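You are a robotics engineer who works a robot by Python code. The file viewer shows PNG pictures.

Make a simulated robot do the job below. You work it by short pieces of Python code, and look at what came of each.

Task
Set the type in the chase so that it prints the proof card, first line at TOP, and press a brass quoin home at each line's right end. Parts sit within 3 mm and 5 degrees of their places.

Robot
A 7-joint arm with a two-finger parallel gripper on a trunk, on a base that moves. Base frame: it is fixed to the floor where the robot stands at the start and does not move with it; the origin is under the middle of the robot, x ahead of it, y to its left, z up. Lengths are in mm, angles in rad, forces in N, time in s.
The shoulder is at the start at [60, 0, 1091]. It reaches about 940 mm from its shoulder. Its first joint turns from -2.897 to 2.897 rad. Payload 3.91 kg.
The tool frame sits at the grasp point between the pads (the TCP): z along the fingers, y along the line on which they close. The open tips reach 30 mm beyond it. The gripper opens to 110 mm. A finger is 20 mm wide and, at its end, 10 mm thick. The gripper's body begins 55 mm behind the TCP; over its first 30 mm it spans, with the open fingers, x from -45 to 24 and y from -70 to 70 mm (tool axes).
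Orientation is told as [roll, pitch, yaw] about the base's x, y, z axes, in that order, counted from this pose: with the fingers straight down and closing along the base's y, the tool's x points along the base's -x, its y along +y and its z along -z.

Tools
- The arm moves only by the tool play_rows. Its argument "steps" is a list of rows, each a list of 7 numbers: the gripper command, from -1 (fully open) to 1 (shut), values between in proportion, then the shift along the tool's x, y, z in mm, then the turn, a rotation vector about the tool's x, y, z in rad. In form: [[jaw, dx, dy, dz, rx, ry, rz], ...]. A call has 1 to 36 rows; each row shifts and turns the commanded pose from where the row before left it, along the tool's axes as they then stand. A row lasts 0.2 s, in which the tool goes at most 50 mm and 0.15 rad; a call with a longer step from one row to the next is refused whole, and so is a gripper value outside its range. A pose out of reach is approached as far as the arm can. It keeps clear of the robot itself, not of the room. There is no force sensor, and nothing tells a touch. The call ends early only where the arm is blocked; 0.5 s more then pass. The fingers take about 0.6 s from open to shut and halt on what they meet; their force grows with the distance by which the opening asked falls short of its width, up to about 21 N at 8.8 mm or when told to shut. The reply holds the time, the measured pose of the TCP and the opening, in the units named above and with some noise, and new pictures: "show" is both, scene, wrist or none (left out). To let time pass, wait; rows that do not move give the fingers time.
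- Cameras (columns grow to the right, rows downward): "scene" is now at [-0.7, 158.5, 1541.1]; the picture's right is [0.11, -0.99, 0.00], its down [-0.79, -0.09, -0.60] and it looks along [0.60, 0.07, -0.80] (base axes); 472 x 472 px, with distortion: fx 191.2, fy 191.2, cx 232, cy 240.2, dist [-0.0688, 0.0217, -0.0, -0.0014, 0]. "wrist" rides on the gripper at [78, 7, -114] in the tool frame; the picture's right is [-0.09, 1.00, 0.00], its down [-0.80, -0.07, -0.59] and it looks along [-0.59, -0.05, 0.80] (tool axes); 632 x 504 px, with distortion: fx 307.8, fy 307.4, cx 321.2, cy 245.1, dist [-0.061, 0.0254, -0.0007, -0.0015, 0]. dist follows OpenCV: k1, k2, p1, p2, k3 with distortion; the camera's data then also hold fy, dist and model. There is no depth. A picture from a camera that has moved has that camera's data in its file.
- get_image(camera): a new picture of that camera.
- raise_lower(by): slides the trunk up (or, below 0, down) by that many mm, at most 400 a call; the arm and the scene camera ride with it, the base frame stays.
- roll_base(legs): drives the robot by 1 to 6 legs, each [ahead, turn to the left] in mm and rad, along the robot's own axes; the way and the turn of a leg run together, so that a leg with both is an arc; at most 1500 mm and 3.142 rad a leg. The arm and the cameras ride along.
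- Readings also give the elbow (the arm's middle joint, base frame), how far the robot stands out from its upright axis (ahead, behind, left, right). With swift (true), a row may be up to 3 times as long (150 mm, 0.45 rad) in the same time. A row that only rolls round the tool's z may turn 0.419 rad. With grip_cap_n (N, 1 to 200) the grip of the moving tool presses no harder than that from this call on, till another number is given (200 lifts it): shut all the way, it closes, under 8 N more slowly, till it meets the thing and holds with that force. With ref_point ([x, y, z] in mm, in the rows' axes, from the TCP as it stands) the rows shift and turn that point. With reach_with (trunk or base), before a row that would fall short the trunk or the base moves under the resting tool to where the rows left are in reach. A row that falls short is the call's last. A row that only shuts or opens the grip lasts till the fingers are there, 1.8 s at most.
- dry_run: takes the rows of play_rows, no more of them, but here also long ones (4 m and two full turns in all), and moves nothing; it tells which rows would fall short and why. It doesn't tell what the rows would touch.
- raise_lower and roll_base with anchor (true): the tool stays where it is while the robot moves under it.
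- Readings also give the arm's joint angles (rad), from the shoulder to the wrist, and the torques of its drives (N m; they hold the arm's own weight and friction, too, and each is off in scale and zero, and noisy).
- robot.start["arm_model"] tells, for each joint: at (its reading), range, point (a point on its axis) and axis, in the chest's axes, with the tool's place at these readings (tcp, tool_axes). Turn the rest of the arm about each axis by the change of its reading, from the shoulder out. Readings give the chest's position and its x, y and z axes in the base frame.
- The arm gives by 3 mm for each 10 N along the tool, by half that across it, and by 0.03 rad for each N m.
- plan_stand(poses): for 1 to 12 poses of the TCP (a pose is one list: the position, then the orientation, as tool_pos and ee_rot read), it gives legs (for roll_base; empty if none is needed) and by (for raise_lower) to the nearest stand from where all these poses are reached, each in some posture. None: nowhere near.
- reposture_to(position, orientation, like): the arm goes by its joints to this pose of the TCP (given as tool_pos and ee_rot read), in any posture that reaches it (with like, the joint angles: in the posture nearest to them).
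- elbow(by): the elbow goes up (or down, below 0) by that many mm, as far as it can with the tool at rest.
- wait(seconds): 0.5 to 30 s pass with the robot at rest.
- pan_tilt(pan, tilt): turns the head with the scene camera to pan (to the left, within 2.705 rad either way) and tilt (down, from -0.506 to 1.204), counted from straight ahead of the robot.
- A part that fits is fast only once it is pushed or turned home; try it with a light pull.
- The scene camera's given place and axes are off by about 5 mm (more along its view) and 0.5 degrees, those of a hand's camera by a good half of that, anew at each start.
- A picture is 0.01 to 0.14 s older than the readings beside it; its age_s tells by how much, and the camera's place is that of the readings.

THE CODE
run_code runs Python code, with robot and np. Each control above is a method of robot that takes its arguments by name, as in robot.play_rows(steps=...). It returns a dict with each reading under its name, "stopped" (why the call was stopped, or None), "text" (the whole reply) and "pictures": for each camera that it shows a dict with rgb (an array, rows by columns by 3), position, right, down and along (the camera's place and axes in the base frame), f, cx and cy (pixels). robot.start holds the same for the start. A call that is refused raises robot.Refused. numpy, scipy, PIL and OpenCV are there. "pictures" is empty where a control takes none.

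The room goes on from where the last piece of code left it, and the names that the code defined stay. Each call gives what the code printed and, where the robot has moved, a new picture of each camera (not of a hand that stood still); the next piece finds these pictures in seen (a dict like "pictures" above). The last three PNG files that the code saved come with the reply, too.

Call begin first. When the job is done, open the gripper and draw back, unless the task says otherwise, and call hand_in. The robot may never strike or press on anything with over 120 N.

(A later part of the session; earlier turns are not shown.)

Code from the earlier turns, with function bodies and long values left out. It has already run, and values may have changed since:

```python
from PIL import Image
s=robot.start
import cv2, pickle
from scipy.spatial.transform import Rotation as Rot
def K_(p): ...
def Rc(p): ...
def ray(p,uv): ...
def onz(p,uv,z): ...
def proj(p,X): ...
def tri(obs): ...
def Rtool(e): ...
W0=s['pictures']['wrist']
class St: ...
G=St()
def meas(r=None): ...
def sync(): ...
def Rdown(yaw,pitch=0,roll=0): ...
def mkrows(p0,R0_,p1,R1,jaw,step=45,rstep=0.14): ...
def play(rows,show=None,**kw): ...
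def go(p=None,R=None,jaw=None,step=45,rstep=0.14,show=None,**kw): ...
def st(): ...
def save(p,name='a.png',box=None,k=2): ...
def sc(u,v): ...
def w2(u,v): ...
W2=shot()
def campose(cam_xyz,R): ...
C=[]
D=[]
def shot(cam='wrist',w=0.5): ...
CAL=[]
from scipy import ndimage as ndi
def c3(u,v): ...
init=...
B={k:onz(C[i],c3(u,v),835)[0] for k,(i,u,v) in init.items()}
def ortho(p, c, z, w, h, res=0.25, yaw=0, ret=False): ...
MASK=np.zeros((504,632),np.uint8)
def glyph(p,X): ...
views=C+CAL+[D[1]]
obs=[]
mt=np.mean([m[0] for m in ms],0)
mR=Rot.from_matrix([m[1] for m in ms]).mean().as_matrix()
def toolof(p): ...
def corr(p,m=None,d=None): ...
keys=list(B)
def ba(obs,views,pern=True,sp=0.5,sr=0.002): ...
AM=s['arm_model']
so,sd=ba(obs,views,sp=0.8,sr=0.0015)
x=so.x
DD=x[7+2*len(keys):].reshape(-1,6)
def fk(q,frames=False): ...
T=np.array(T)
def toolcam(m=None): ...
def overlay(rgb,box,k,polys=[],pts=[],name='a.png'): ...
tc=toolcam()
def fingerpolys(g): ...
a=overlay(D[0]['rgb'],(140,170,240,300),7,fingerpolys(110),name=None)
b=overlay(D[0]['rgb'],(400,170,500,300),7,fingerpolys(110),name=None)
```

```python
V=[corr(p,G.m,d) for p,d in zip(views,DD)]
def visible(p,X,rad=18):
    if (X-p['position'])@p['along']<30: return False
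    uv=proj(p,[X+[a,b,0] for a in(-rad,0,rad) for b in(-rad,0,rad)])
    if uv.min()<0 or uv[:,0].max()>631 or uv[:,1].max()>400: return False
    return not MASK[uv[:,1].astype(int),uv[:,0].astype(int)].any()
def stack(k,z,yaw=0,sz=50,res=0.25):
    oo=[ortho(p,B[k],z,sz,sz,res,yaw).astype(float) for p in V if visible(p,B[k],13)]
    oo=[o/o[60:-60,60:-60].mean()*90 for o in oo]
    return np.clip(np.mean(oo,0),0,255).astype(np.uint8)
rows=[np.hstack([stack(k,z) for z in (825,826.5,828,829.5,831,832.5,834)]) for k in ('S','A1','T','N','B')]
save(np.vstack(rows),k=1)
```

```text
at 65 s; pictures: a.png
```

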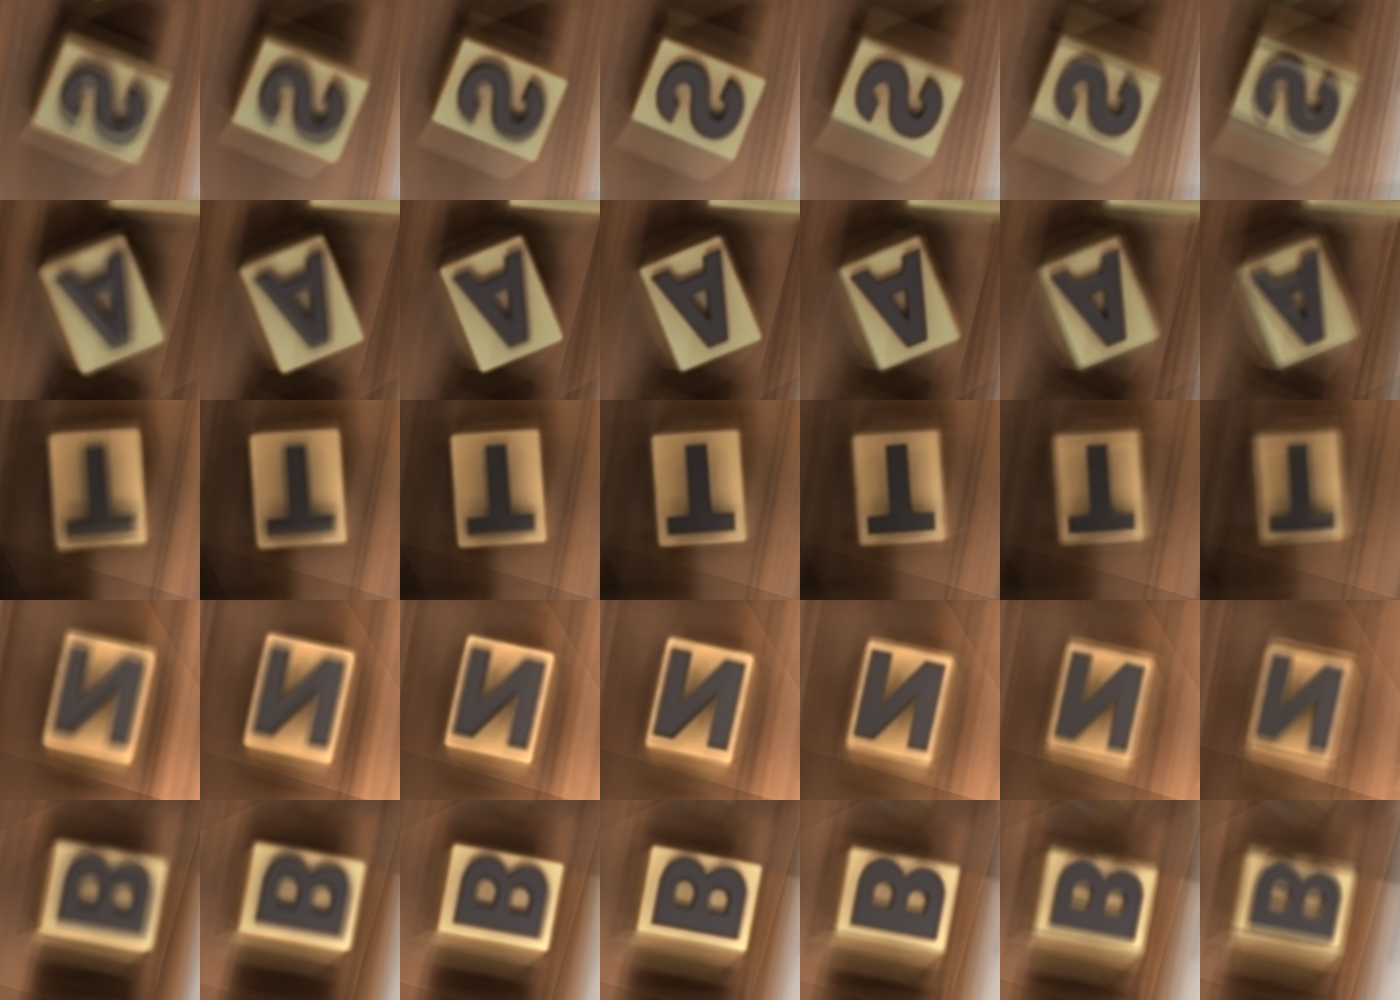

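```python
ZT=829.0;BW,BH=22.0,28.0
def uv_(yaw): return np.array([np.cos(yaw),np.sin(yaw),0]),np.array([np.sin(yaw),-np.cos(yaw),0])  # up,right
def samp(p,X,ch=None):
    g=p.get('_g')
    if g is None:
        f=p['rgb'].astype(np.float32); g=p['_g']=np.log(f[...,0]*.5+f[...,1]*.5+15)
    uv=proj(p,X.reshape(-1,3))
    v=ndi.map_coordinates(g,[uv[:,1],uv[:,0]],order=1,mode='nearest')
    ok=(uv[:,0]>1)&(uv[:,0]<630)&(uv[:,1]>1)&(uv[:,1]<400)
    ok[ok]&=MASK[uv[ok,1].astype(int),uv[ok,0].astype(int)]==0
    return v.reshape(X.shape[:-1]),ok.reshape(X.shape[:-1])
def rectscore(ps,x,y,yaw,w=BW,h=BH,z=ZT,e=0.6):
    u,r=uv_(yaw);c=np.array([x,y,z]);t=np.linspace(-.45,.45,14)[:,None]
    P=np.vstack([c+u*h/2+t*w*r,c-u*h/2+t*w*r,c+r*w/2+t*h*u,c-r*w/2+t*h*u]);N=np.repeat([u,-u,r,-r],14,0)
    sc=0
    for p in ps:
        v,ok=samp(p,np.array([P-e*N,P+e*N])); sc+=((v[0]-v[1])*ok.all(0)).mean()
    return sc/len(ps)
from scipy.optimize import minimize
def fitrect(ps,x0,**kw):
    f=lambda a:-rectscore(ps,a[0],a[1],a[2]/15,**kw)
    a0=np.array([x0[0],x0[1],x0[2]*15])
    so=minimize(f,a0,method='Nelder-Mead',options=dict(initial_simplex=np.vstack([a0,a0+np.eye(3)*0.7]),xatol=.02,fatol=1e-4))
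    return np.array([so.x[0],so.x[1],so.x[2]/15]),-so.fun
# rough up direction from the pictures (picture vector of glyph-up)
ups={'H':(-10,-70),'R1':(-20,70),'Y':(0,70),'F':(-70,7),'D':(-60,-40),'M1':(70,18),'S':(-70,-5),'R2':(70,-25),'E1':(70,-3),'A1':(-45,-55),'T':(-22,-70),'R3':(2,-70),
'E2':(-70,18),'B':(-70,5),'G':(-35,60),'U':(70,-20),'N':(0,70),'L':(-70,5),'K':(70,0),'M2':(65,-28),'A2':(-12,70),'P':(70,-10)}
BL={}
for k,(i,u,v) in init.items():
    a=onz(C[i],[c3(u,v),c3(u+ups[k][0]*.3,v+ups[k][1]*.3)],830);d=a[1]-a[0];y0=np.arctan2(d[1],d[0])
    ps=[p for p in V if visible(p,B[k],13)]
    best=max(((rectscore(ps,B[k][0]+dx,B[k][1]+dy,y0+da,e=1.0),B[k][0]+dx,B[k][1]+dy,y0+da) for dx in(-3,-1.5,0,1.5,3) for dy in(-3,-1.5,0,1.5,3) for da in(-.12,0,.12)))
    BL[k],sc=fitrect(ps,best[1:]); print(k,len(ps),BL[k],round(sc,2),round(y0,2))
def stack2(k,z=831,sz=40,res=0.2):
    oo=[ortho(p,BL[k],z,sz,sz,res,BL[k][2]).astype(float) for p in V if visible(p,B[k],13)]
    oo=[o/o[60:-60,60:-60].mean()*90 for o in oo]
    o=np.clip(np.mean(oo,0),0,255).astype(np.uint8)
    cv2.rectangle(o,(45,30),(154,169),(0,255,0),1); cv2.putText(o,k,(2,18),0,.6,(255,255,255),1)
    return o
ims=[stack2(k,829.5) for k in BL]+[np.zeros((200,200,3),np.uint8)]*2
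save(np.vstack([np.hstack(ims[i:i+6]) for i in range(0,24,6)]),k=1.2)
```

```text
H 3 [471.575  14.261   3.02 ] 0.42 2.95
R1 3 [478.928  63.925  -0.564] 0.54 -0.59
Y 5 [512.138 118.9    -0.152] 0.39 -0.2
F 6 [529.918   0.993  -1.753] 0.38 -1.76
D 7 [561.262  50.99   -2.323] 0.28 -2.43
M1 3 [579.082 103.206   1.086] 0.4 1.05
S 8 [608.147 -12.864  -1.962] 0.48 -1.94
R2 10 [606.284  48.851   1.639] 0.47 1.6
E1 6 [620.172  91.188   1.404] 0.47 1.33
A1 11 [651.072 -16.535  -2.757] 0.68 -2.76
T 11 [651.908  30.327  -3.075] 0.58 -3.1
R3 8 [665.437  84.131   2.942] 0.42 2.91
E2 10 [685.575 -33.244  -1.651] 0.57 -1.66
B 12 [725.717 -36.144  -1.756] 0.56 -1.8
G 9 [773.639 -49.004  -0.715] 0.52 -0.87
U 6 [819.276 -59.251   1.583] 0.34 1.58
N 12 [731.257  11.75   -0.214] 0.44 -0.29
L 9 [784.801   8.02   -1.757] 0.55 -1.78
K 7 [833.68   -1.359   1.388] 0.37 1.29
M2 8 [720.403  78.93    1.644] 0.28 1.66
A2 6 [779.301  64.983  -0.361] 0.48 -0.38
P 4 [850.174  57.314   1.481] 0.2 1.44
at 65 s; pictures: a.png
```

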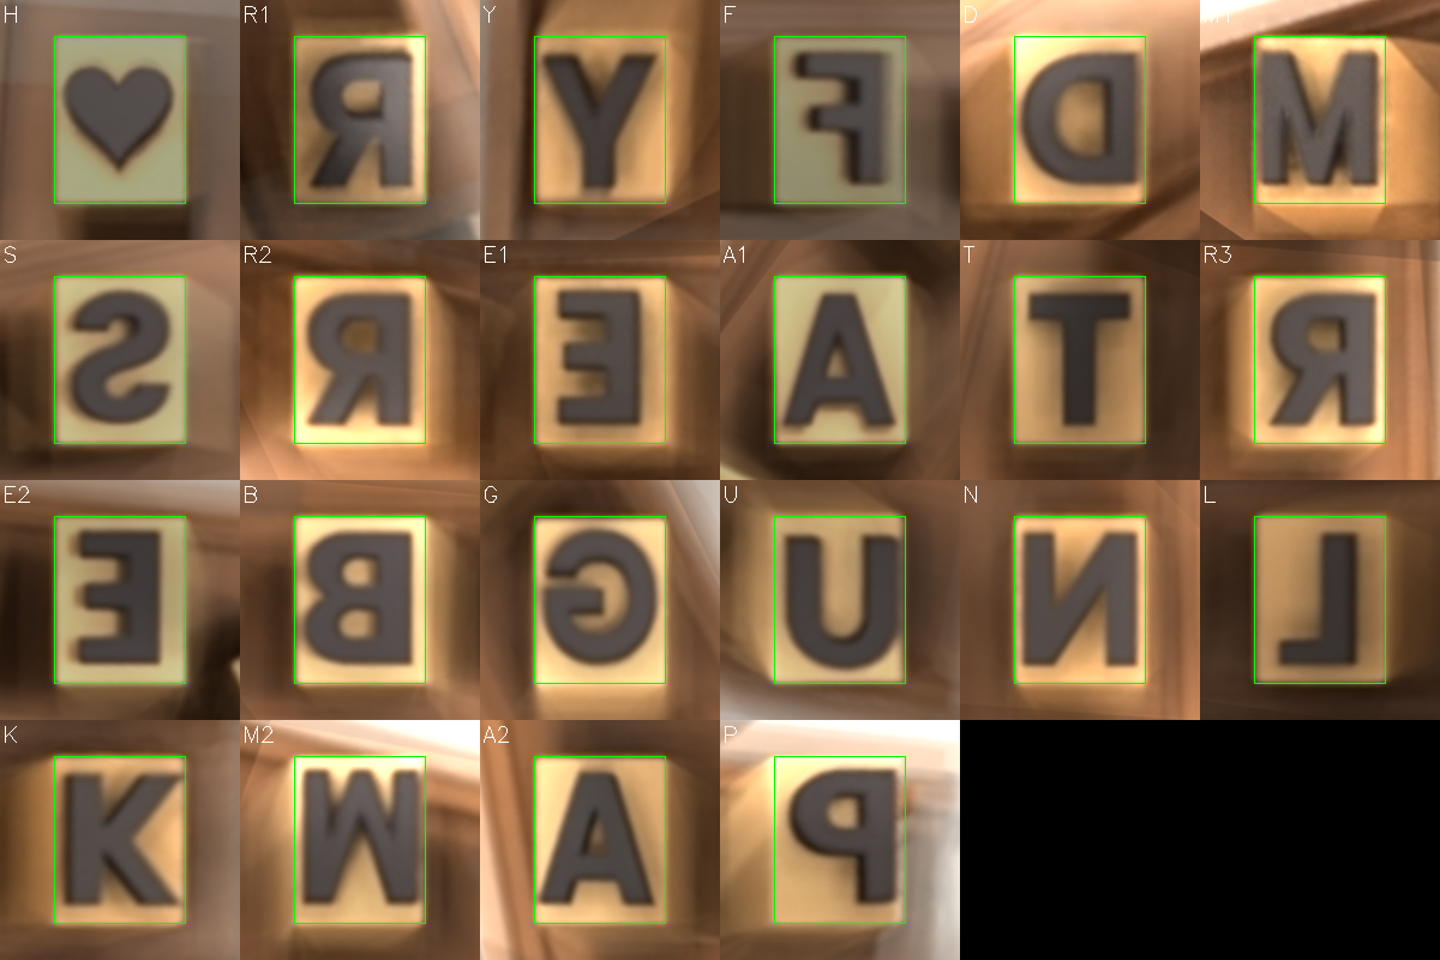

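```python
wrap=lambda a:(a+np.pi)%(2*np.pi)-np.pi
BL['M2'][2]=wrap(BL['M2'][2]+np.pi);BL['K'][2]=wrap(BL['K'][2]+np.pi)
def boxpts(x,y,z,n=4): return np.array([[a,b,c] for a in np.linspace(*x,n) for b in np.linspace(*y,n*2) for c in np.linspace(*z,n)])
HAND=np.vstack([boxpts((-45,24),(-70,70),(-85,-55)),boxpts((-50,50),(-70,70),(-150,-85)),boxpts((55,105),(-20,35),(-150,-95)),boxpts((-55,55),(-55,55),(-260,-150))])
CARD=np.array([np.array([535.6,212,829.6])*(1-a)*(1-b)+np.array([599.5,403.6,822.8])*a*(1-b)+np.array([586.9,193.5,990.3])*(1-a)*b+np.array([655.6,384.7,985])*a*b for a in np.linspace(0,1,25) for b in np.linspace(0,1,20)])
from scipy.spatial import cKDTree
CT=cKDTree(CARD)
def clear(p,R):
    P=p+HAND@R.T
    return np.array([887.5-(P[:,:2]@[.955,-.297]).max(),618-(P[:,:2]@[.297,.955]).max(),CT.query(P)[0].min()])
FKB=np.array([0.48,-0.79,0.07]);TPB=np.array([0.4,0.1,0])
def fuse(p):
    tp,Rt=toolof(p); f,fR=fk(p['q'])
    P=(tp+p['tp']-TPB+f-FKB)/3
    R=Rot.from_matrix([Rt,p['tR'],fR]).mean(weights=[1,1,.7]).as_matrix()
    return corr(p,G.m,np.r_[P-tp,Rot.from_matrix(R@Rt.T).as_rotvec()])
CH=[fuse(D[0]),fuse(D[1])]
go([780,150,930],Rdown(0.8))
for (x,y,z,yaw,pit) in [(810,220,910,0.4,0),(780,270,900,1.25,0),(760,190,890,1.25,0),(750,230,900,2.1,0),(730,200,900,2.7,0)]:
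    R=Rdown(yaw,pit); c=clear(np.array([x,y,z]),R); print(c)
    if c.min()<15: continue
    go([x,y,z],R); CH.append(fuse(shot())); st()
save(np.vstack([np.hstack([c['rgb'][:300] for c in (CH+CH)[i:i+2]]) for i in (2,4,6)]),k=1.4)
save(shot('scene',0),'b.png',(150,60,350,260),5)
```

```text
Traceback (most recent call last):
  File "code19", line 18, in <module>
    CH=[fuse(D[0]),fuse(D[1])]
        ~~~~^^^^^^
  File "code19", line 14, in fuse
    tp,Rt=toolof(p); f,fR=fk(p['q'])
                             ~^^^^^
KeyError: 'q'
at 65 s; pictures: none, as the robot has not moved
```

```python
CH=[corr(D[0]),corr(D[1])]
go([780,150,930],Rdown(0.8))
for (x,y,z,yaw,pit) in [(810,220,910,0.4,0),(780,270,900,1.25,0),(760,190,890,1.25,0),(750,230,900,2.1,0),(730,200,900,2.7,0)]:
    R=Rdown(yaw,pit); c=clear(np.array([x,y,z]),R); print(c)
    if c.min()<15: continue
    go([x,y,z],R); CH.append(fuse(shot())); st()
save(np.vstack([np.hstack([c['rgb'][:300] for c in (CH+CH)[i:i+2]]) for i in (2,4,6)]),k=1.4)
save(shot('scene',0),'b.png',(150,60,350,260),5)
```

```text
[ 95.911  81.581 101.441]
t 68.1 pos [809.  219.5 909.2] err [-1.  -0.5 -0.8] rot [0.002, -0.005, 0.397] rerr [ 0.004 -0.004 -0.003] gap 110.1 
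  q [-0.201, 0.813, 0.269, 1.539, -0.262, 0.819, -0.119] tq [1.18, -21.9, 2.22, -6.87, 0.07, -0.13, -0.05] elb [536.4, 151.0, 1326.8]
[151.831  72.433  84.674]
t 70.3 pos [782.  269.8 901.9] err [ 2.  -0.2  1.9] rot [-0.001, -0.005, 1.249] rerr [ 0.004 -0.003 -0.001] gap 110.1 
  q [-0.161, 0.82, 0.457, 1.632, -0.463, 0.796, -0.717] tq [0.74, -20.98, 3.6, -6.5, 0.07, -0.12, 0.04] elb [537.3, 145.5, 1323.8]
[147.171 154.773  93.357]
t 71.8 pos [761.  190.3 890.7] err [1.  0.3 0.7] rot [-0.001, -0.005, 1.249] rerr [ 0.004 -0.003 -0.001] gap 110.1 
  q [-0.009, 0.782, 0.447, 1.752, -0.476, 0.716, -0.829] tq [0.78, -19.53, 3.37, -6.15, 0.02, -0.11, 0.04] elb [520.4, 101.4, 1337.2]
[148.529  90.184  57.993]
t 74.0 pos [750.8 229.7 900.2] err [ 0.8 -0.3  0.2] rot [-0.002, -0.001, 2.098] rerr [ 0.002 -0.001 -0.002] gap 110.1 
  q [0.058, 0.806, 0.646, 1.782, -0.663, 0.78, -1.457] tq [0.82, -18.94, 4.64, -5.95, 0.06, -0.16, 0.1] elb [520.2, 88.6, 1334.7]
[142.974 133.886  76.835]
t 75.9 pos [730.4 200.  899.1] err [ 0.4  0.  -0.9] rot [-0.003, 0.0, 2.7] rerr [ 0.003 -0.001 -0.   ] gap 110.1 
  q [0.215, 0.82, 0.773, 1.866, -0.796, 0.794, -1.995] tq [0.79, -18.08, 5.25, -5.66, 0.03, -0.18, 0.11] elb [506.9, 47.2, 1332.6]
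at 76 s; pictures: scene, wrist, a.png, b.png
```

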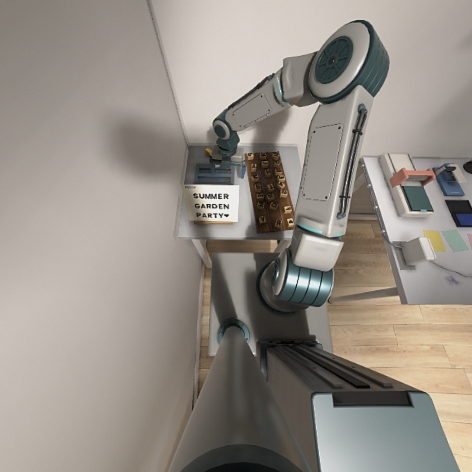

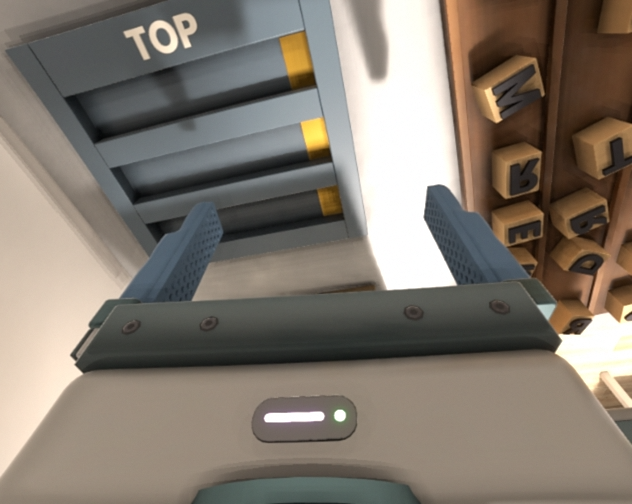

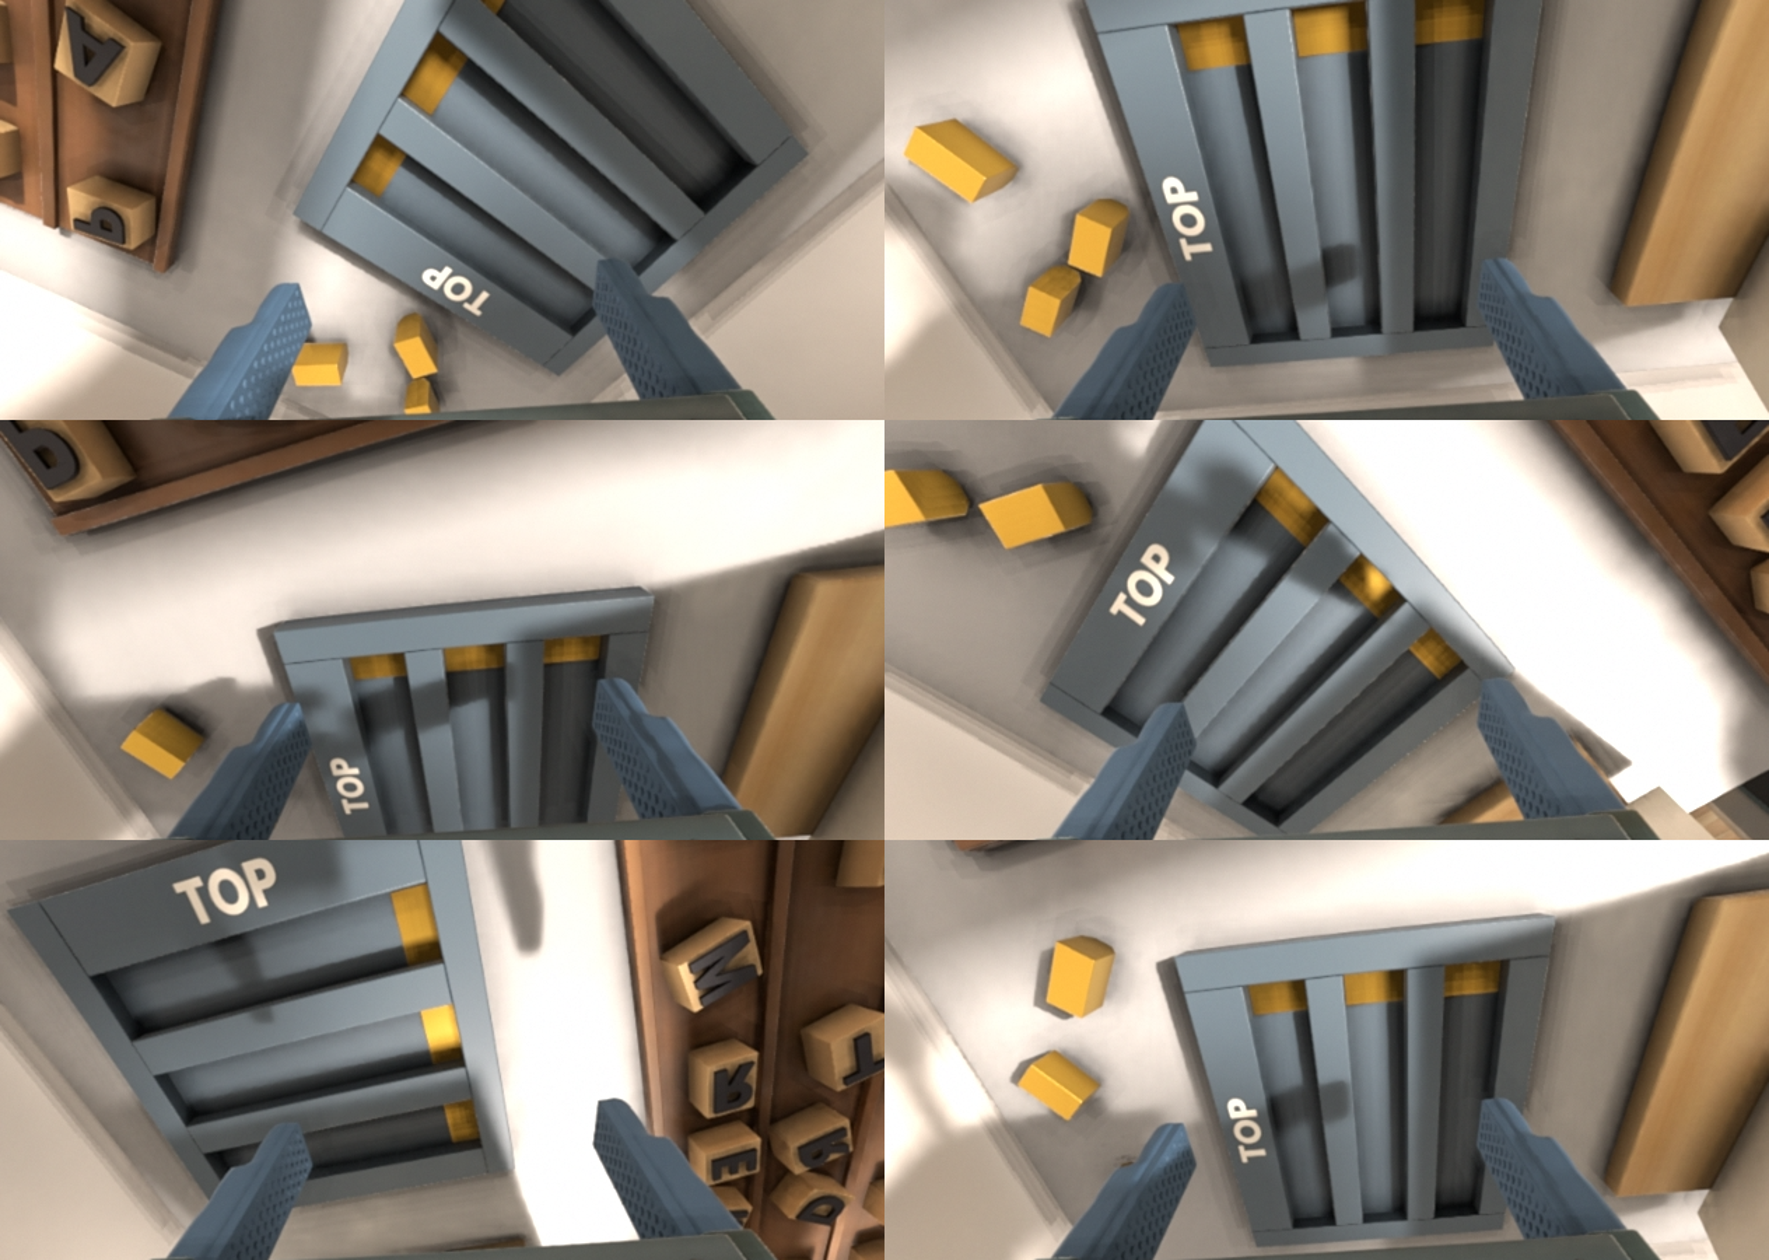

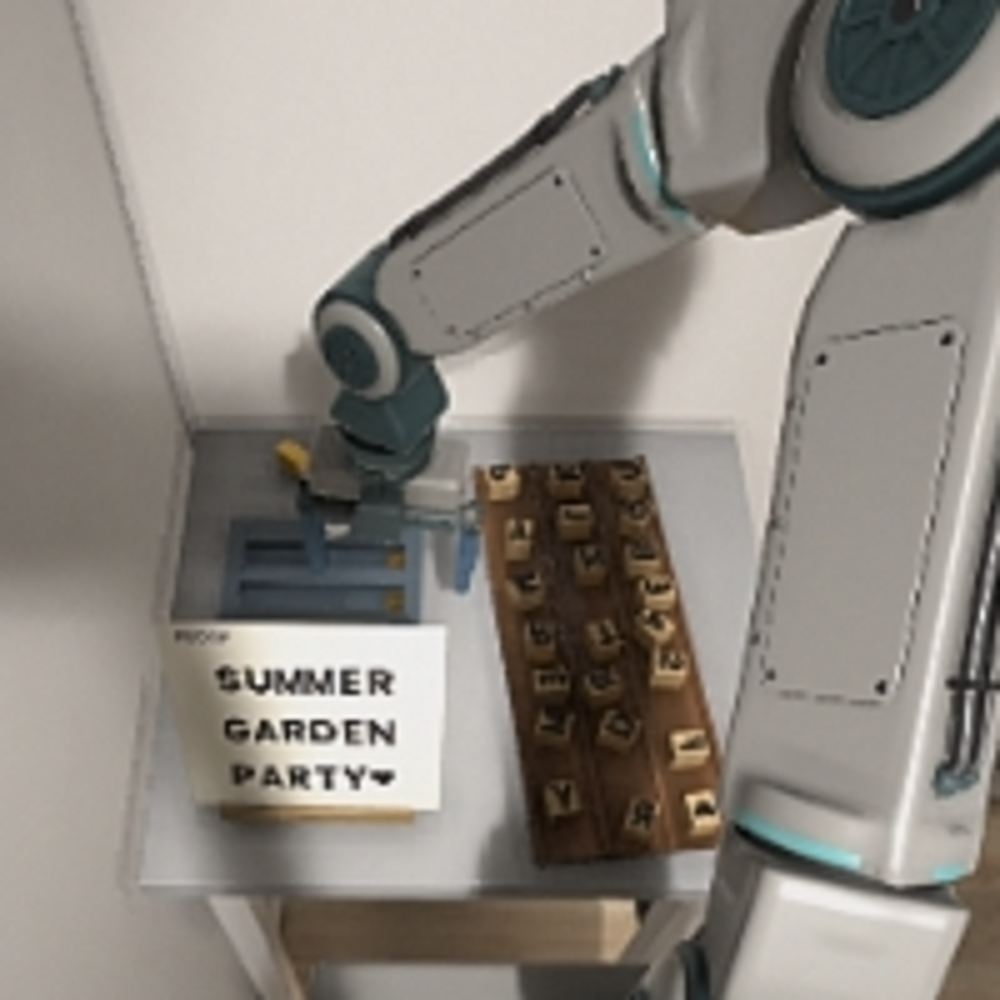

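```python
seq=[('W2',corr(W2)),('C2',V[2]),('D0',CH[0]),('D1',CH[1]),('CAL11',V[3+11]),('CH2',CH[2]),('CH3',CH[3]),('CH4',CH[4])]
ims=[]
for n,p in seq:
    o=ortho(p,[900,190],830,200,160,0.5,-0.3); cv2.putText(o,n,(2,18),0,.6,(255,0,0),2); ims.append(o)
save(np.vstack([np.hstack(ims[i:i+4]) for i in (0,4)]),k=1.1)
```

```text
at 76 s; pictures: a.png
```

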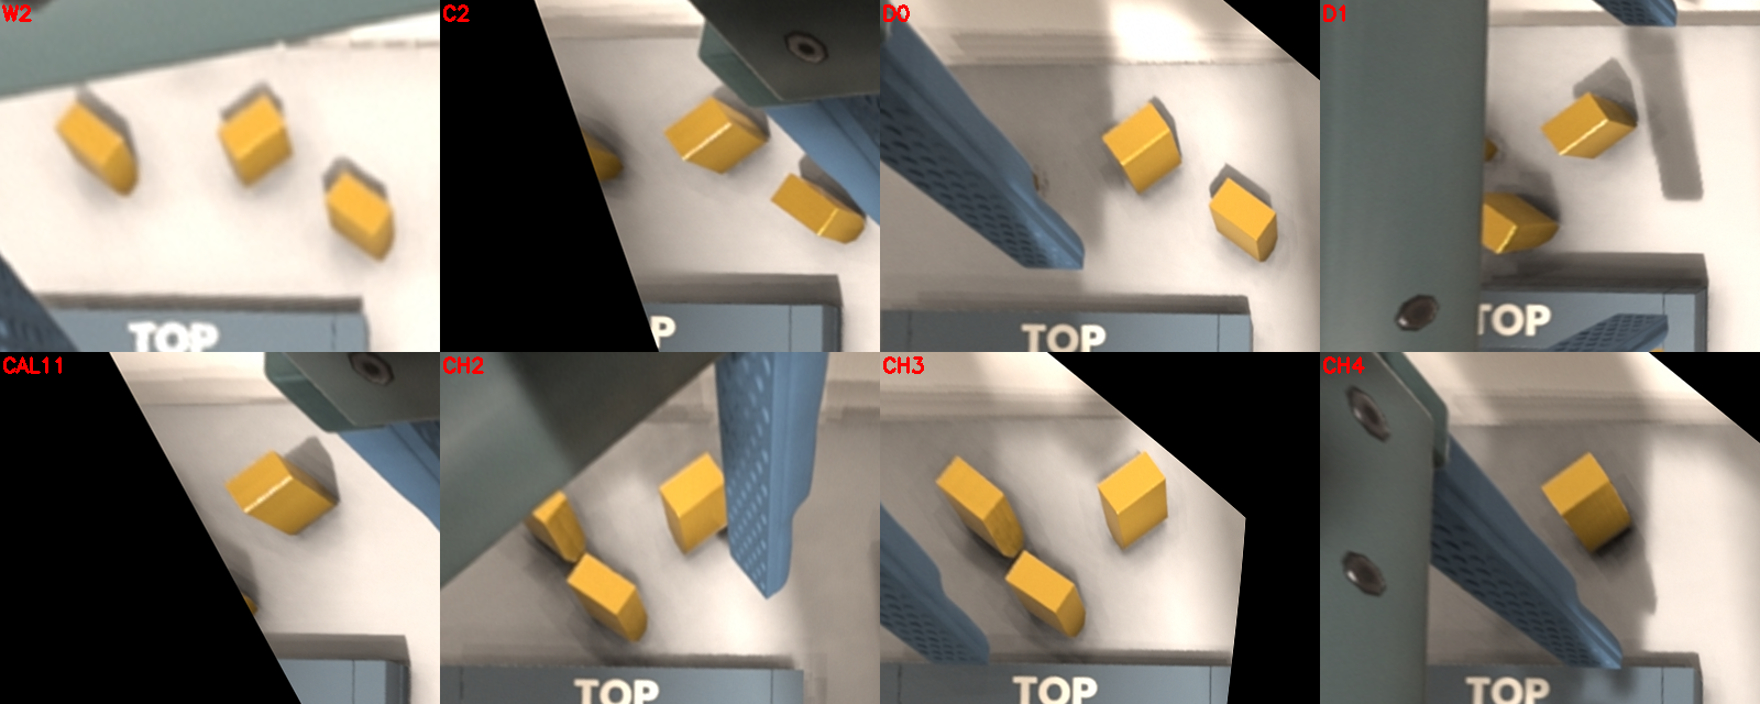

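```python
def blend(ps,c,z,w,h,res,yaw):
    acc=0;wt=0
    for p in ps:
        o,XY,uv=ortho(p,c,z,w,h,res,yaw,True)
        ok=(uv[...,0]>1)&(uv[...,0]<630)&(uv[...,1]>1)&(uv[...,1]<400)
        ok[ok]&=MASK[uv[ok][:,1].astype(int),uv[ok][:,0].astype(int)]==0
        acc=acc+o*ok[...,None].astype(float);wt=wt+ok[...,None]
    return (acc/np.maximum(wt,1)).astype(np.uint8)
X=onz(CH[0],c3(480,625),815)[0];print(X)
ims=[blend(CH,X,z,70,40,0.25,-0.3) for z in (809,811,813,815,817,819)]
save(np.vstack([np.hstack(ims[:3]),np.hstack(ims[3:])]),k=1.5)
save(blend(CH,[780,255],815,220,200,0.2,-0.3),'b.png',k=1)
```

```text
[839.721 234.712 815.   ]
at 76 s; pictures: a.png, b.png
```

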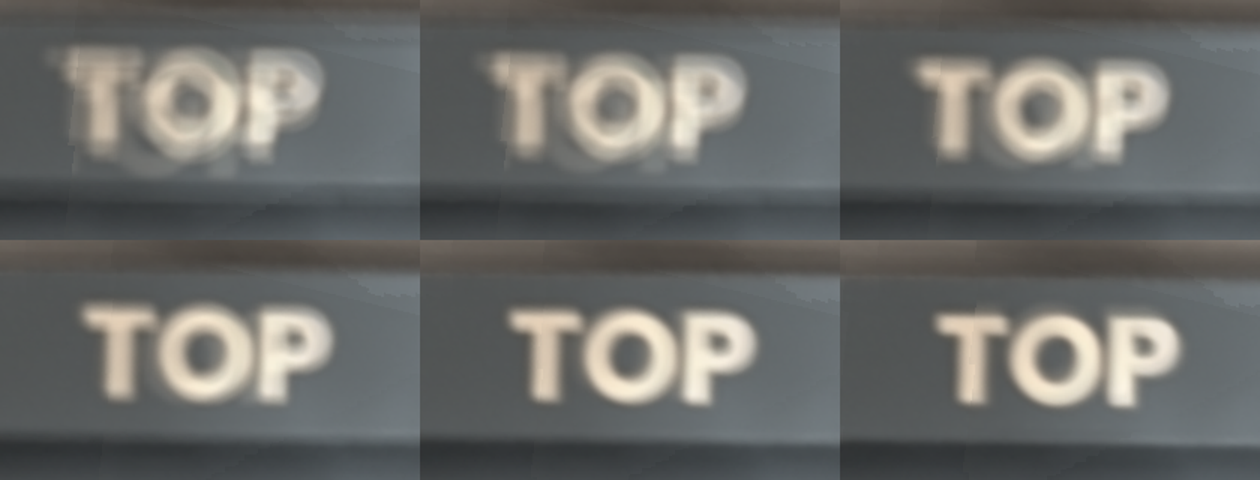

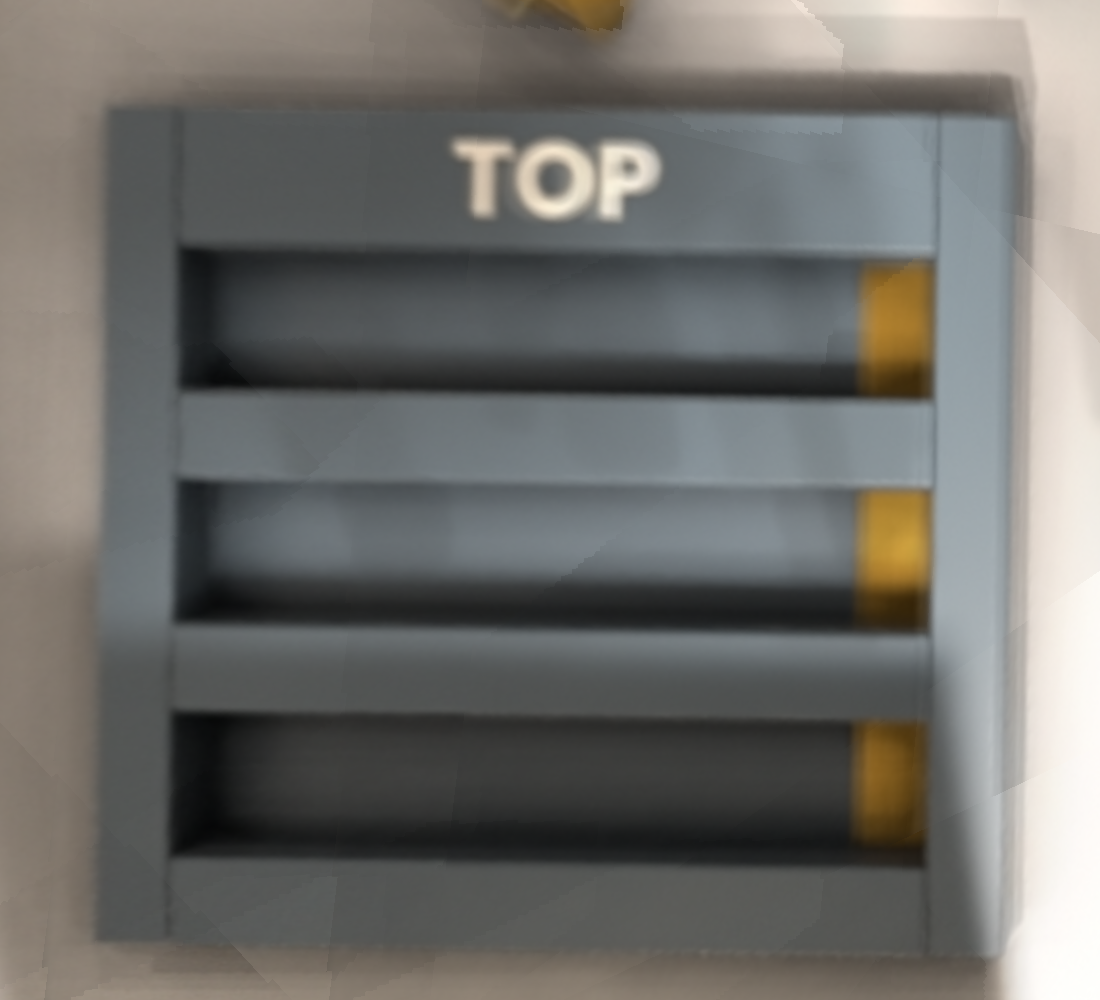

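```python
ZC=817.5
cy=-0.3-0.0145
u,r=uv_(-0.3); c0=np.array([780,255,0])+r*(553-550)*.2+u*(500-553)*.2
def prof(p,c,yaw,z,axis,t0,t1,s0,s1,res=0.1):
    # profile along axis ('u' or 'r') from t0..t1, averaged across s0..s1
    u,r=uv_(yaw);a,b=(u,r) if axis=='u' else (r,u)
    t=np.arange(t0,t1,res);ss=np.linspace(s0,s1,25)
    X=np.array([c[0],c[1],z])+t[:,None,None]*a+ss[None,:,None]*b
    v,ok=samp(p,X);good=ok.all(0)
    if good.sum()<8: return t,None
    return t,v[:,good].mean(1)
def edge(t,v,sign):
    if v is None: return np.nan
    d=np.gradient(ndi.gaussian_filter1d(np.exp(v),2),t)*sign
    i=np.argmax(d[3:-3])+3
    lo=max(i-7,0);w=np.clip(d[lo:i+8]-d[i]*.5,0,None)
    return float((t[lo:i+8]*w).sum()/w.sum()) if w.sum()>0 else np.nan
ue=[(46+14.3,1),(46-14.3,-1),(14.3,1),(-14.3,-1),(-46+14.3,1),(-46-14.3,-1)]
for j,p in enumerate(CH):
    rel=p['position']-c0; u,r=uv_(cy)
    print(j,'cam u,r',round(rel@u),round(rel@r))
    for s0,s1 in((-60,-25),(15,50)):
        print('   ',np.round([edge(*prof(p,c0,cy,ZC,'u',e-3,e+3,s0,s1),sg) for e,sg in ue],2))
    print('    ends',np.round([edge(*prof(p,c0,cy,ZC,'r',e-3,e+3,m-9,m+9),sg) for e,sg in((-75,-1),(75,1)) for m in(46,0,-46)],2))
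save(blend(CH,c0,ZC,200,180,0.17,cy),'b.png',k=1)
```

```text
0 cam u,r 13 114
    [ 60.01  31.07  13.85 -15.21 -32.15 -61.1 ]
    [ 59.78  30.94  13.74 -15.33 -32.13 -61.08]
    ends [-72.89 -72.78 -73.15  76.84  76.98  76.57]
1 cam u,r 138 168
    [nan nan nan nan nan nan]
    [   nan    nan  15.04 -14.09 -31.2  -60.21]
    ends [  nan   nan   nan 74.43 74.38 74.26]
2 cam u,r -17 71
    [ 60.19  31.17  13.89 -14.87 -32.21 -61.22]
    [ 60.03  31.18  14.01 -14.9  -32.18    nan]
    ends [-73.97 -73.89 -74.01  76.13  76.2     nan]
3 cam u,r -2 67
    [ 60.91  31.81  13.75 -14.36 -31.88 -61.1 ]
    [ 60.73  31.67  14.49 -14.67 -31.88 -60.87]
    ends [-74.75 -74.67 -74.83  75.89    nan    nan]
4 cam u,r 3 148
    [ 60.73  31.65  13.72 -15.03 -31.74 -60.98]
    [ 60.72  31.61  14.03 -14.53 -31.77    nan]
    ends [  nan   nan   nan 75.98 76.07 75.83]
5 cam u,r 45 93
    [ 59.45    nan  14.06 -15.11 -32.07 -60.99]
    [ 59.58  31.71  14.07 -15.03 -32.07 -60.91]
    ends [-74.51 -74.35 -74.6   75.76  76.15  75.37]
6 cam u,r 59 86
    [ 59.67  30.64  13.86 -15.21 -32.12    nan]
    [ 59.79  30.72  13.94 -15.19 -32.17 -60.99]
    ends [-73.3  -73.19 -73.4   76.59  76.96  76.22]
at 76 s; pictures: b.png
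```

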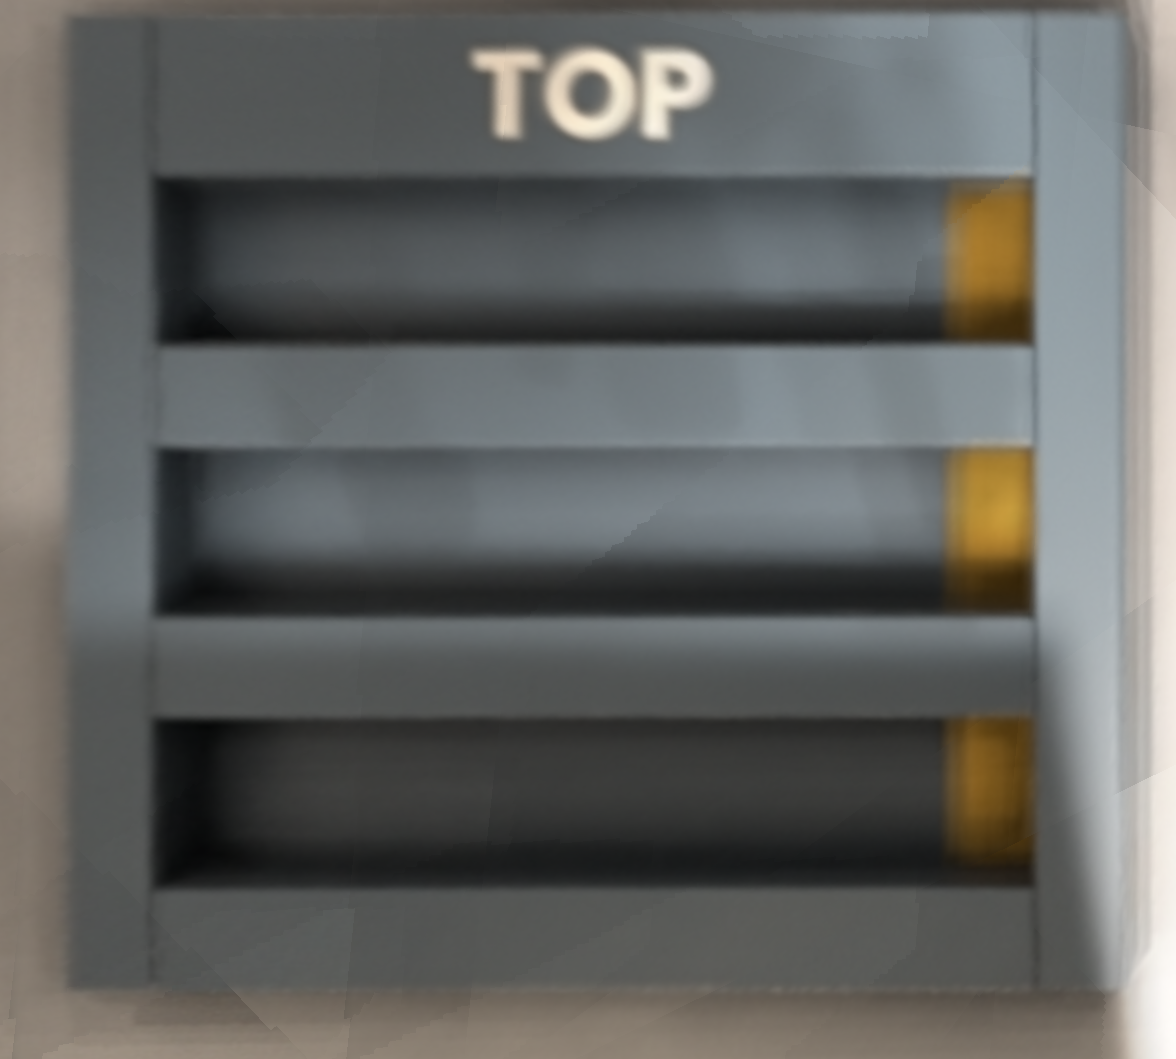

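```python
u,r=uv_(cy); CC=c0+u*(-0.5)+r*1.0; CC[2]=0; print(CC,cy)
# brass mark's left edge vs z
def prof2(p,c,yaw,z,axis,t0,t1,s0,s1,res=0.1):
    q=dict(p);f=p['rgb'].astype(np.float32);q['_g']=np.log(np.clip((f[...,0]-f[...,2])/(f[...,0]+f[...,2])*100+60,1,None))
    return prof(q,c,yaw,z,axis,t0,t1,s0,s1,res)
for z in (801,803,805,807):
    print(z,np.round([np.nanmean([edge(*prof2(p,CC,cy,z,'r',50,68,m-6,m+6),1) for m in (0,)]) for p in CH],2))
# ortho at floor height
a=ortho(CH[6],CC,803,170,150,0.2,cy);b=ortho(CH[3],CC,803,170,150,0.2,cy)
save(np.hstack([a,b]),k=1)
save(CAL[1],'b.png',(220,90,540,260),5)
from shapely.geometry import Polygon
```

```text
[768.911 256.763   0.   ] -0.3145
801 [58.23 53.92 58.8  58.63 55.24 57.21 58.13]
803 [58.72 55.03 58.91 58.71 56.15 57.53 58.41]
805 [59.22 56.13 59.01 58.76 57.1  57.91 58.7 ]
807 [59.71 57.23 59.11 58.83 58.01 58.23 58.93]
Traceback (most recent call last):
  File "code24", line 13, in <module>
    from shapely.geometry import Polygon
ModuleNotFoundError: No module named 'shapely'
at 76 s; pictures: a.png, b.png
```

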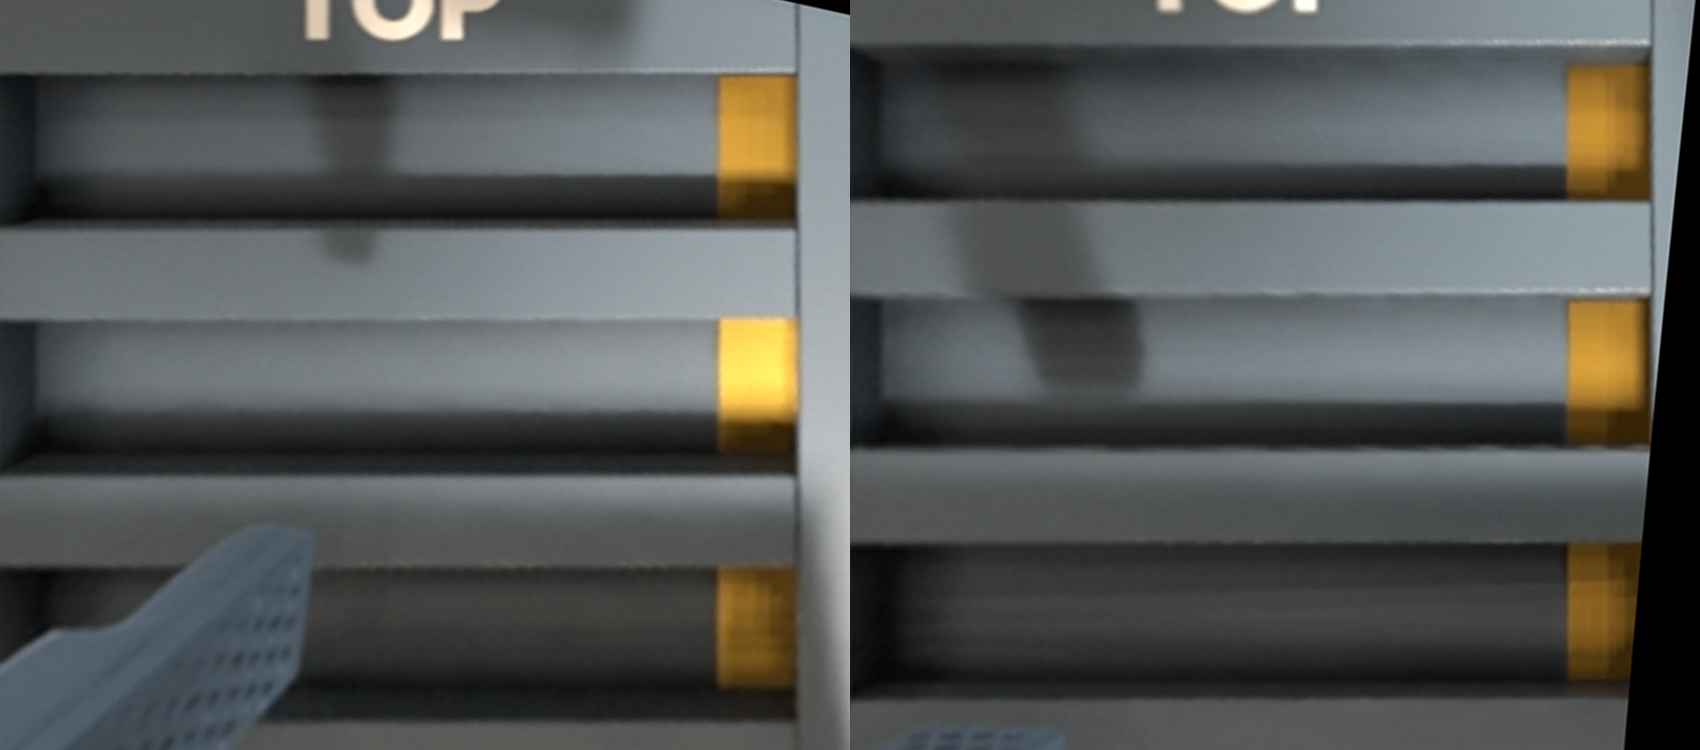

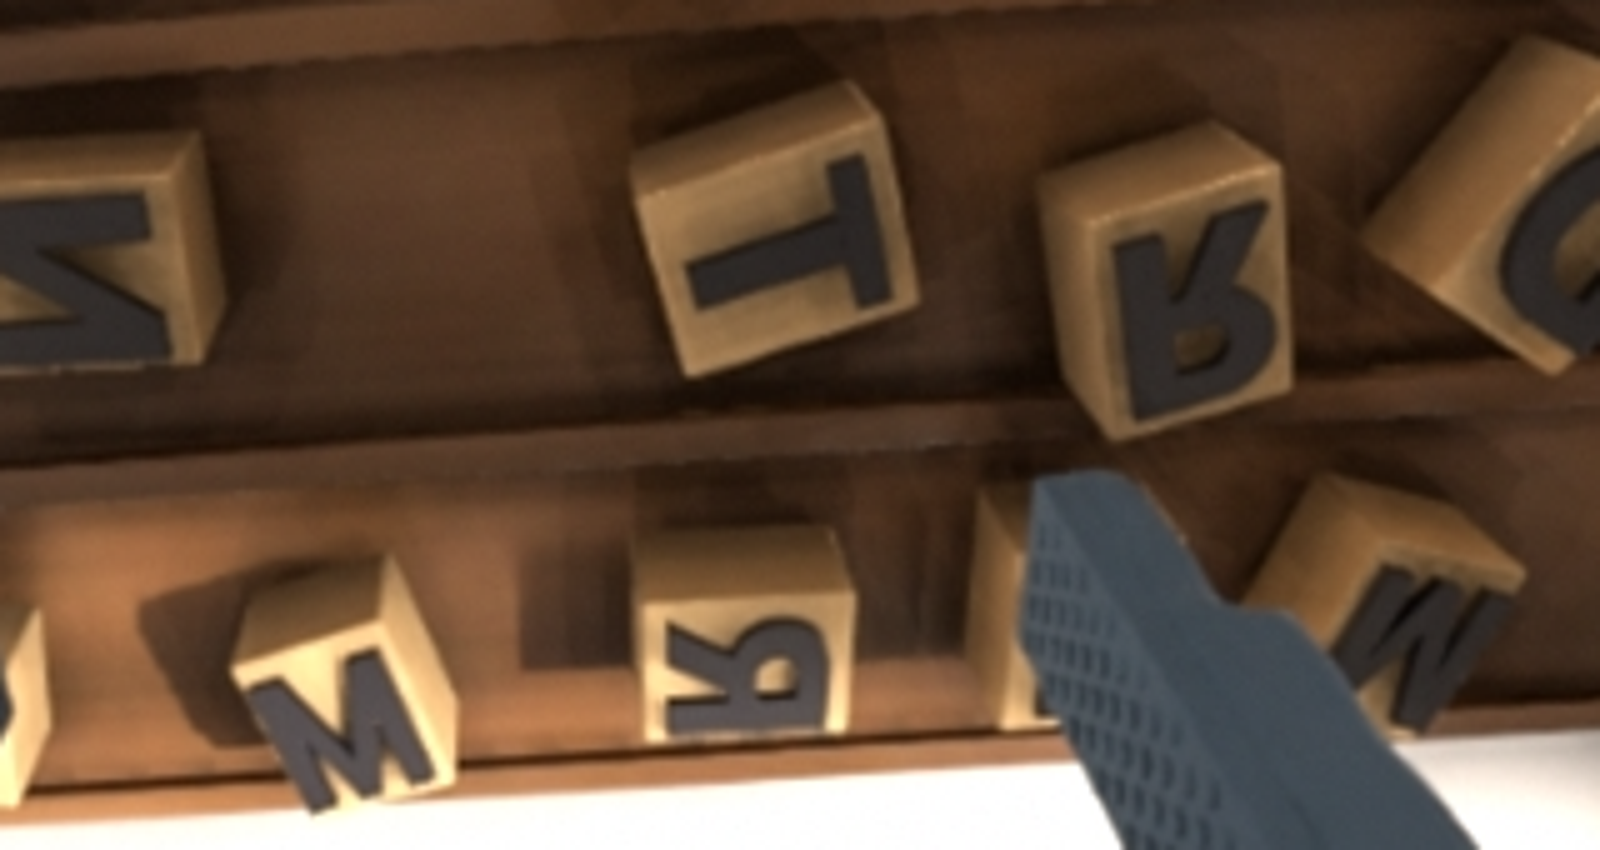

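```python
def boxpolys(p,b,zt=ZT,zb=805,w=BW,h=BH):
    u,r=uv_(b[2]);c=np.array([b[0],b[1],0])
    q=[c+a*u*h/2+bb*r*w/2 for a,bb in((1,1),(1,-1),(-1,-1),(-1,1))]
    return [proj(p,np.array(q)+[0,0,z]) for z in(zt,zb)]
p=V[4]
overlay(p['rgb'],(200,90,540,260),5,sum([boxpolys(p,BL[k]) for k in BL],[]))
def rectpts(c,yaw,w,h,n=12):
    u,r=uv_(yaw);t=np.linspace(-.5,.5,n)[:,None];u=u[:2];r=r[:2];c=np.array(c[:2])
    return np.vstack([c+u*h/2+t*w*r,c-u*h/2+t*w*r,c+r*w/2+t*h*u,c-r*w/2+t*h*u])
def rdist(P,c,yaw,w,h):
    u,r=uv_(yaw);d=P-np.array(c[:2]);a=abs(d@u[:2])-h/2;b=abs(d@r[:2])-w/2
    return np.where((a<0)&(b<0),np.maximum(a,b),np.hypot(np.maximum(a,0),np.maximum(b,0))).min()
def fclear(k,present,gap=36):
    b=BL[k];u,r=uv_(b[2]);out=(99,None)
    for sg in(1,-1):
        P=rectpts(b[:2]+sg*u[:2]*(gap/2+5),b[2],20,10)
        for j in present:
            if j!=k:
                d=rdist(P,BL[j],BL[j][2],BW,BH)
                if d<out[0]: out=(round(float(d),1),j)
    return out
for k in BL:
    ya=wrap(BL[k][2]+np.pi/2);P=np.r_[BL[k][:2],850]
    print(k,fclear(k,list(BL)),'yaw',round(ya,2),clear(P,Rdown(ya)).round(),'flip',round(wrap(ya+np.pi),2),clear(P,Rdown(ya+np.pi)).round())
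```

```text
H (20.2, 'F') yaw -1.69 [364. 355. 100.] flip 1.45 [364. 400. 142.]
R1 (20.0, 'H') yaw 1.01 [369. 347. 113.] flip -2.13 [369. 308.  59.]
Y (26.1, 'M1') yaw 1.42 [357. 290.  32.] flip -1.72 [357. 243.  12.]
F (14.9, 'D') yaw -0.18 [321. 384. 130.] flip 2.96 [273. 384. 130.]
D (7.1, 'R2') yaw -0.75 [291. 318.  59.] flip 2.39 [263. 318.  59.]
M1 (10.1, 'D') yaw 2.66 [258. 269.  12.] flip -0.49 [301. 269.  12.]
S (14.0, 'T') yaw -0.39 [243. 375. 123.] flip 2.75 [197. 375. 123.]
R2 (0.5, 'E1') yaw -3.07 [212. 308.  77.] flip 0.07 [251. 308.  77.]
E1 (0.1, 'R2') yaw 2.97 [214. 271.  26.] flip -0.17 [260. 271.  26.]
A1 (1.1, 'E2') yaw -1.19 [175. 337. 114.] flip 1.96 [175. 357. 164.]
T (5.3, 'R2') yaw -1.5 [191. 285.  71.] flip 1.64 [191. 324. 113.]
R3 (6.5, 'E1') yaw -1.77 [202. 232.  51.] flip 1.37 [202. 280.  51.]
E2 (10.8, 'A1') yaw -0.08 [157. 367. 163.] flip 3.06 [113. 367. 163.]
B (8.7, 'N') yaw -0.19 [123. 362. 181.] flip 2.96 [ 75. 362. 183.]
G (6.9, 'U') yaw 0.86 [ 50. 361. 230.] flip -2.29 [ 50. 331. 230.]
U (16.1, 'K') yaw -3.13 [-23. 349. 258.] flip 0.01 [ 18. 349. 253.]
N (14.0, 'L') yaw 1.36 [119. 330. 147.] flip -1.78 [119. 282. 147.]
L (13.6, 'G') yaw -0.19 [ 79. 302. 166.] flip 2.96 [ 32. 302. 194.]
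K (15.7, 'U') yaw -0.18 [ 30. 296. 206.] flip 2.96 [-17. 296. 241.]
M2 (25.3, 'N') yaw 0.07 [151. 245.  92.] flip -3.07 [112. 245.  93.]
A2 (17.2, 'M2') yaw 1.21 [ 90. 266. 156.] flip -1.93 [ 90. 218. 156.]
P (17.9, 'K') yaw 3.05 [-17. 232. 227.] flip -0.09 [ 27. 232. 186.]
at 76 s; pictures: a.png
```

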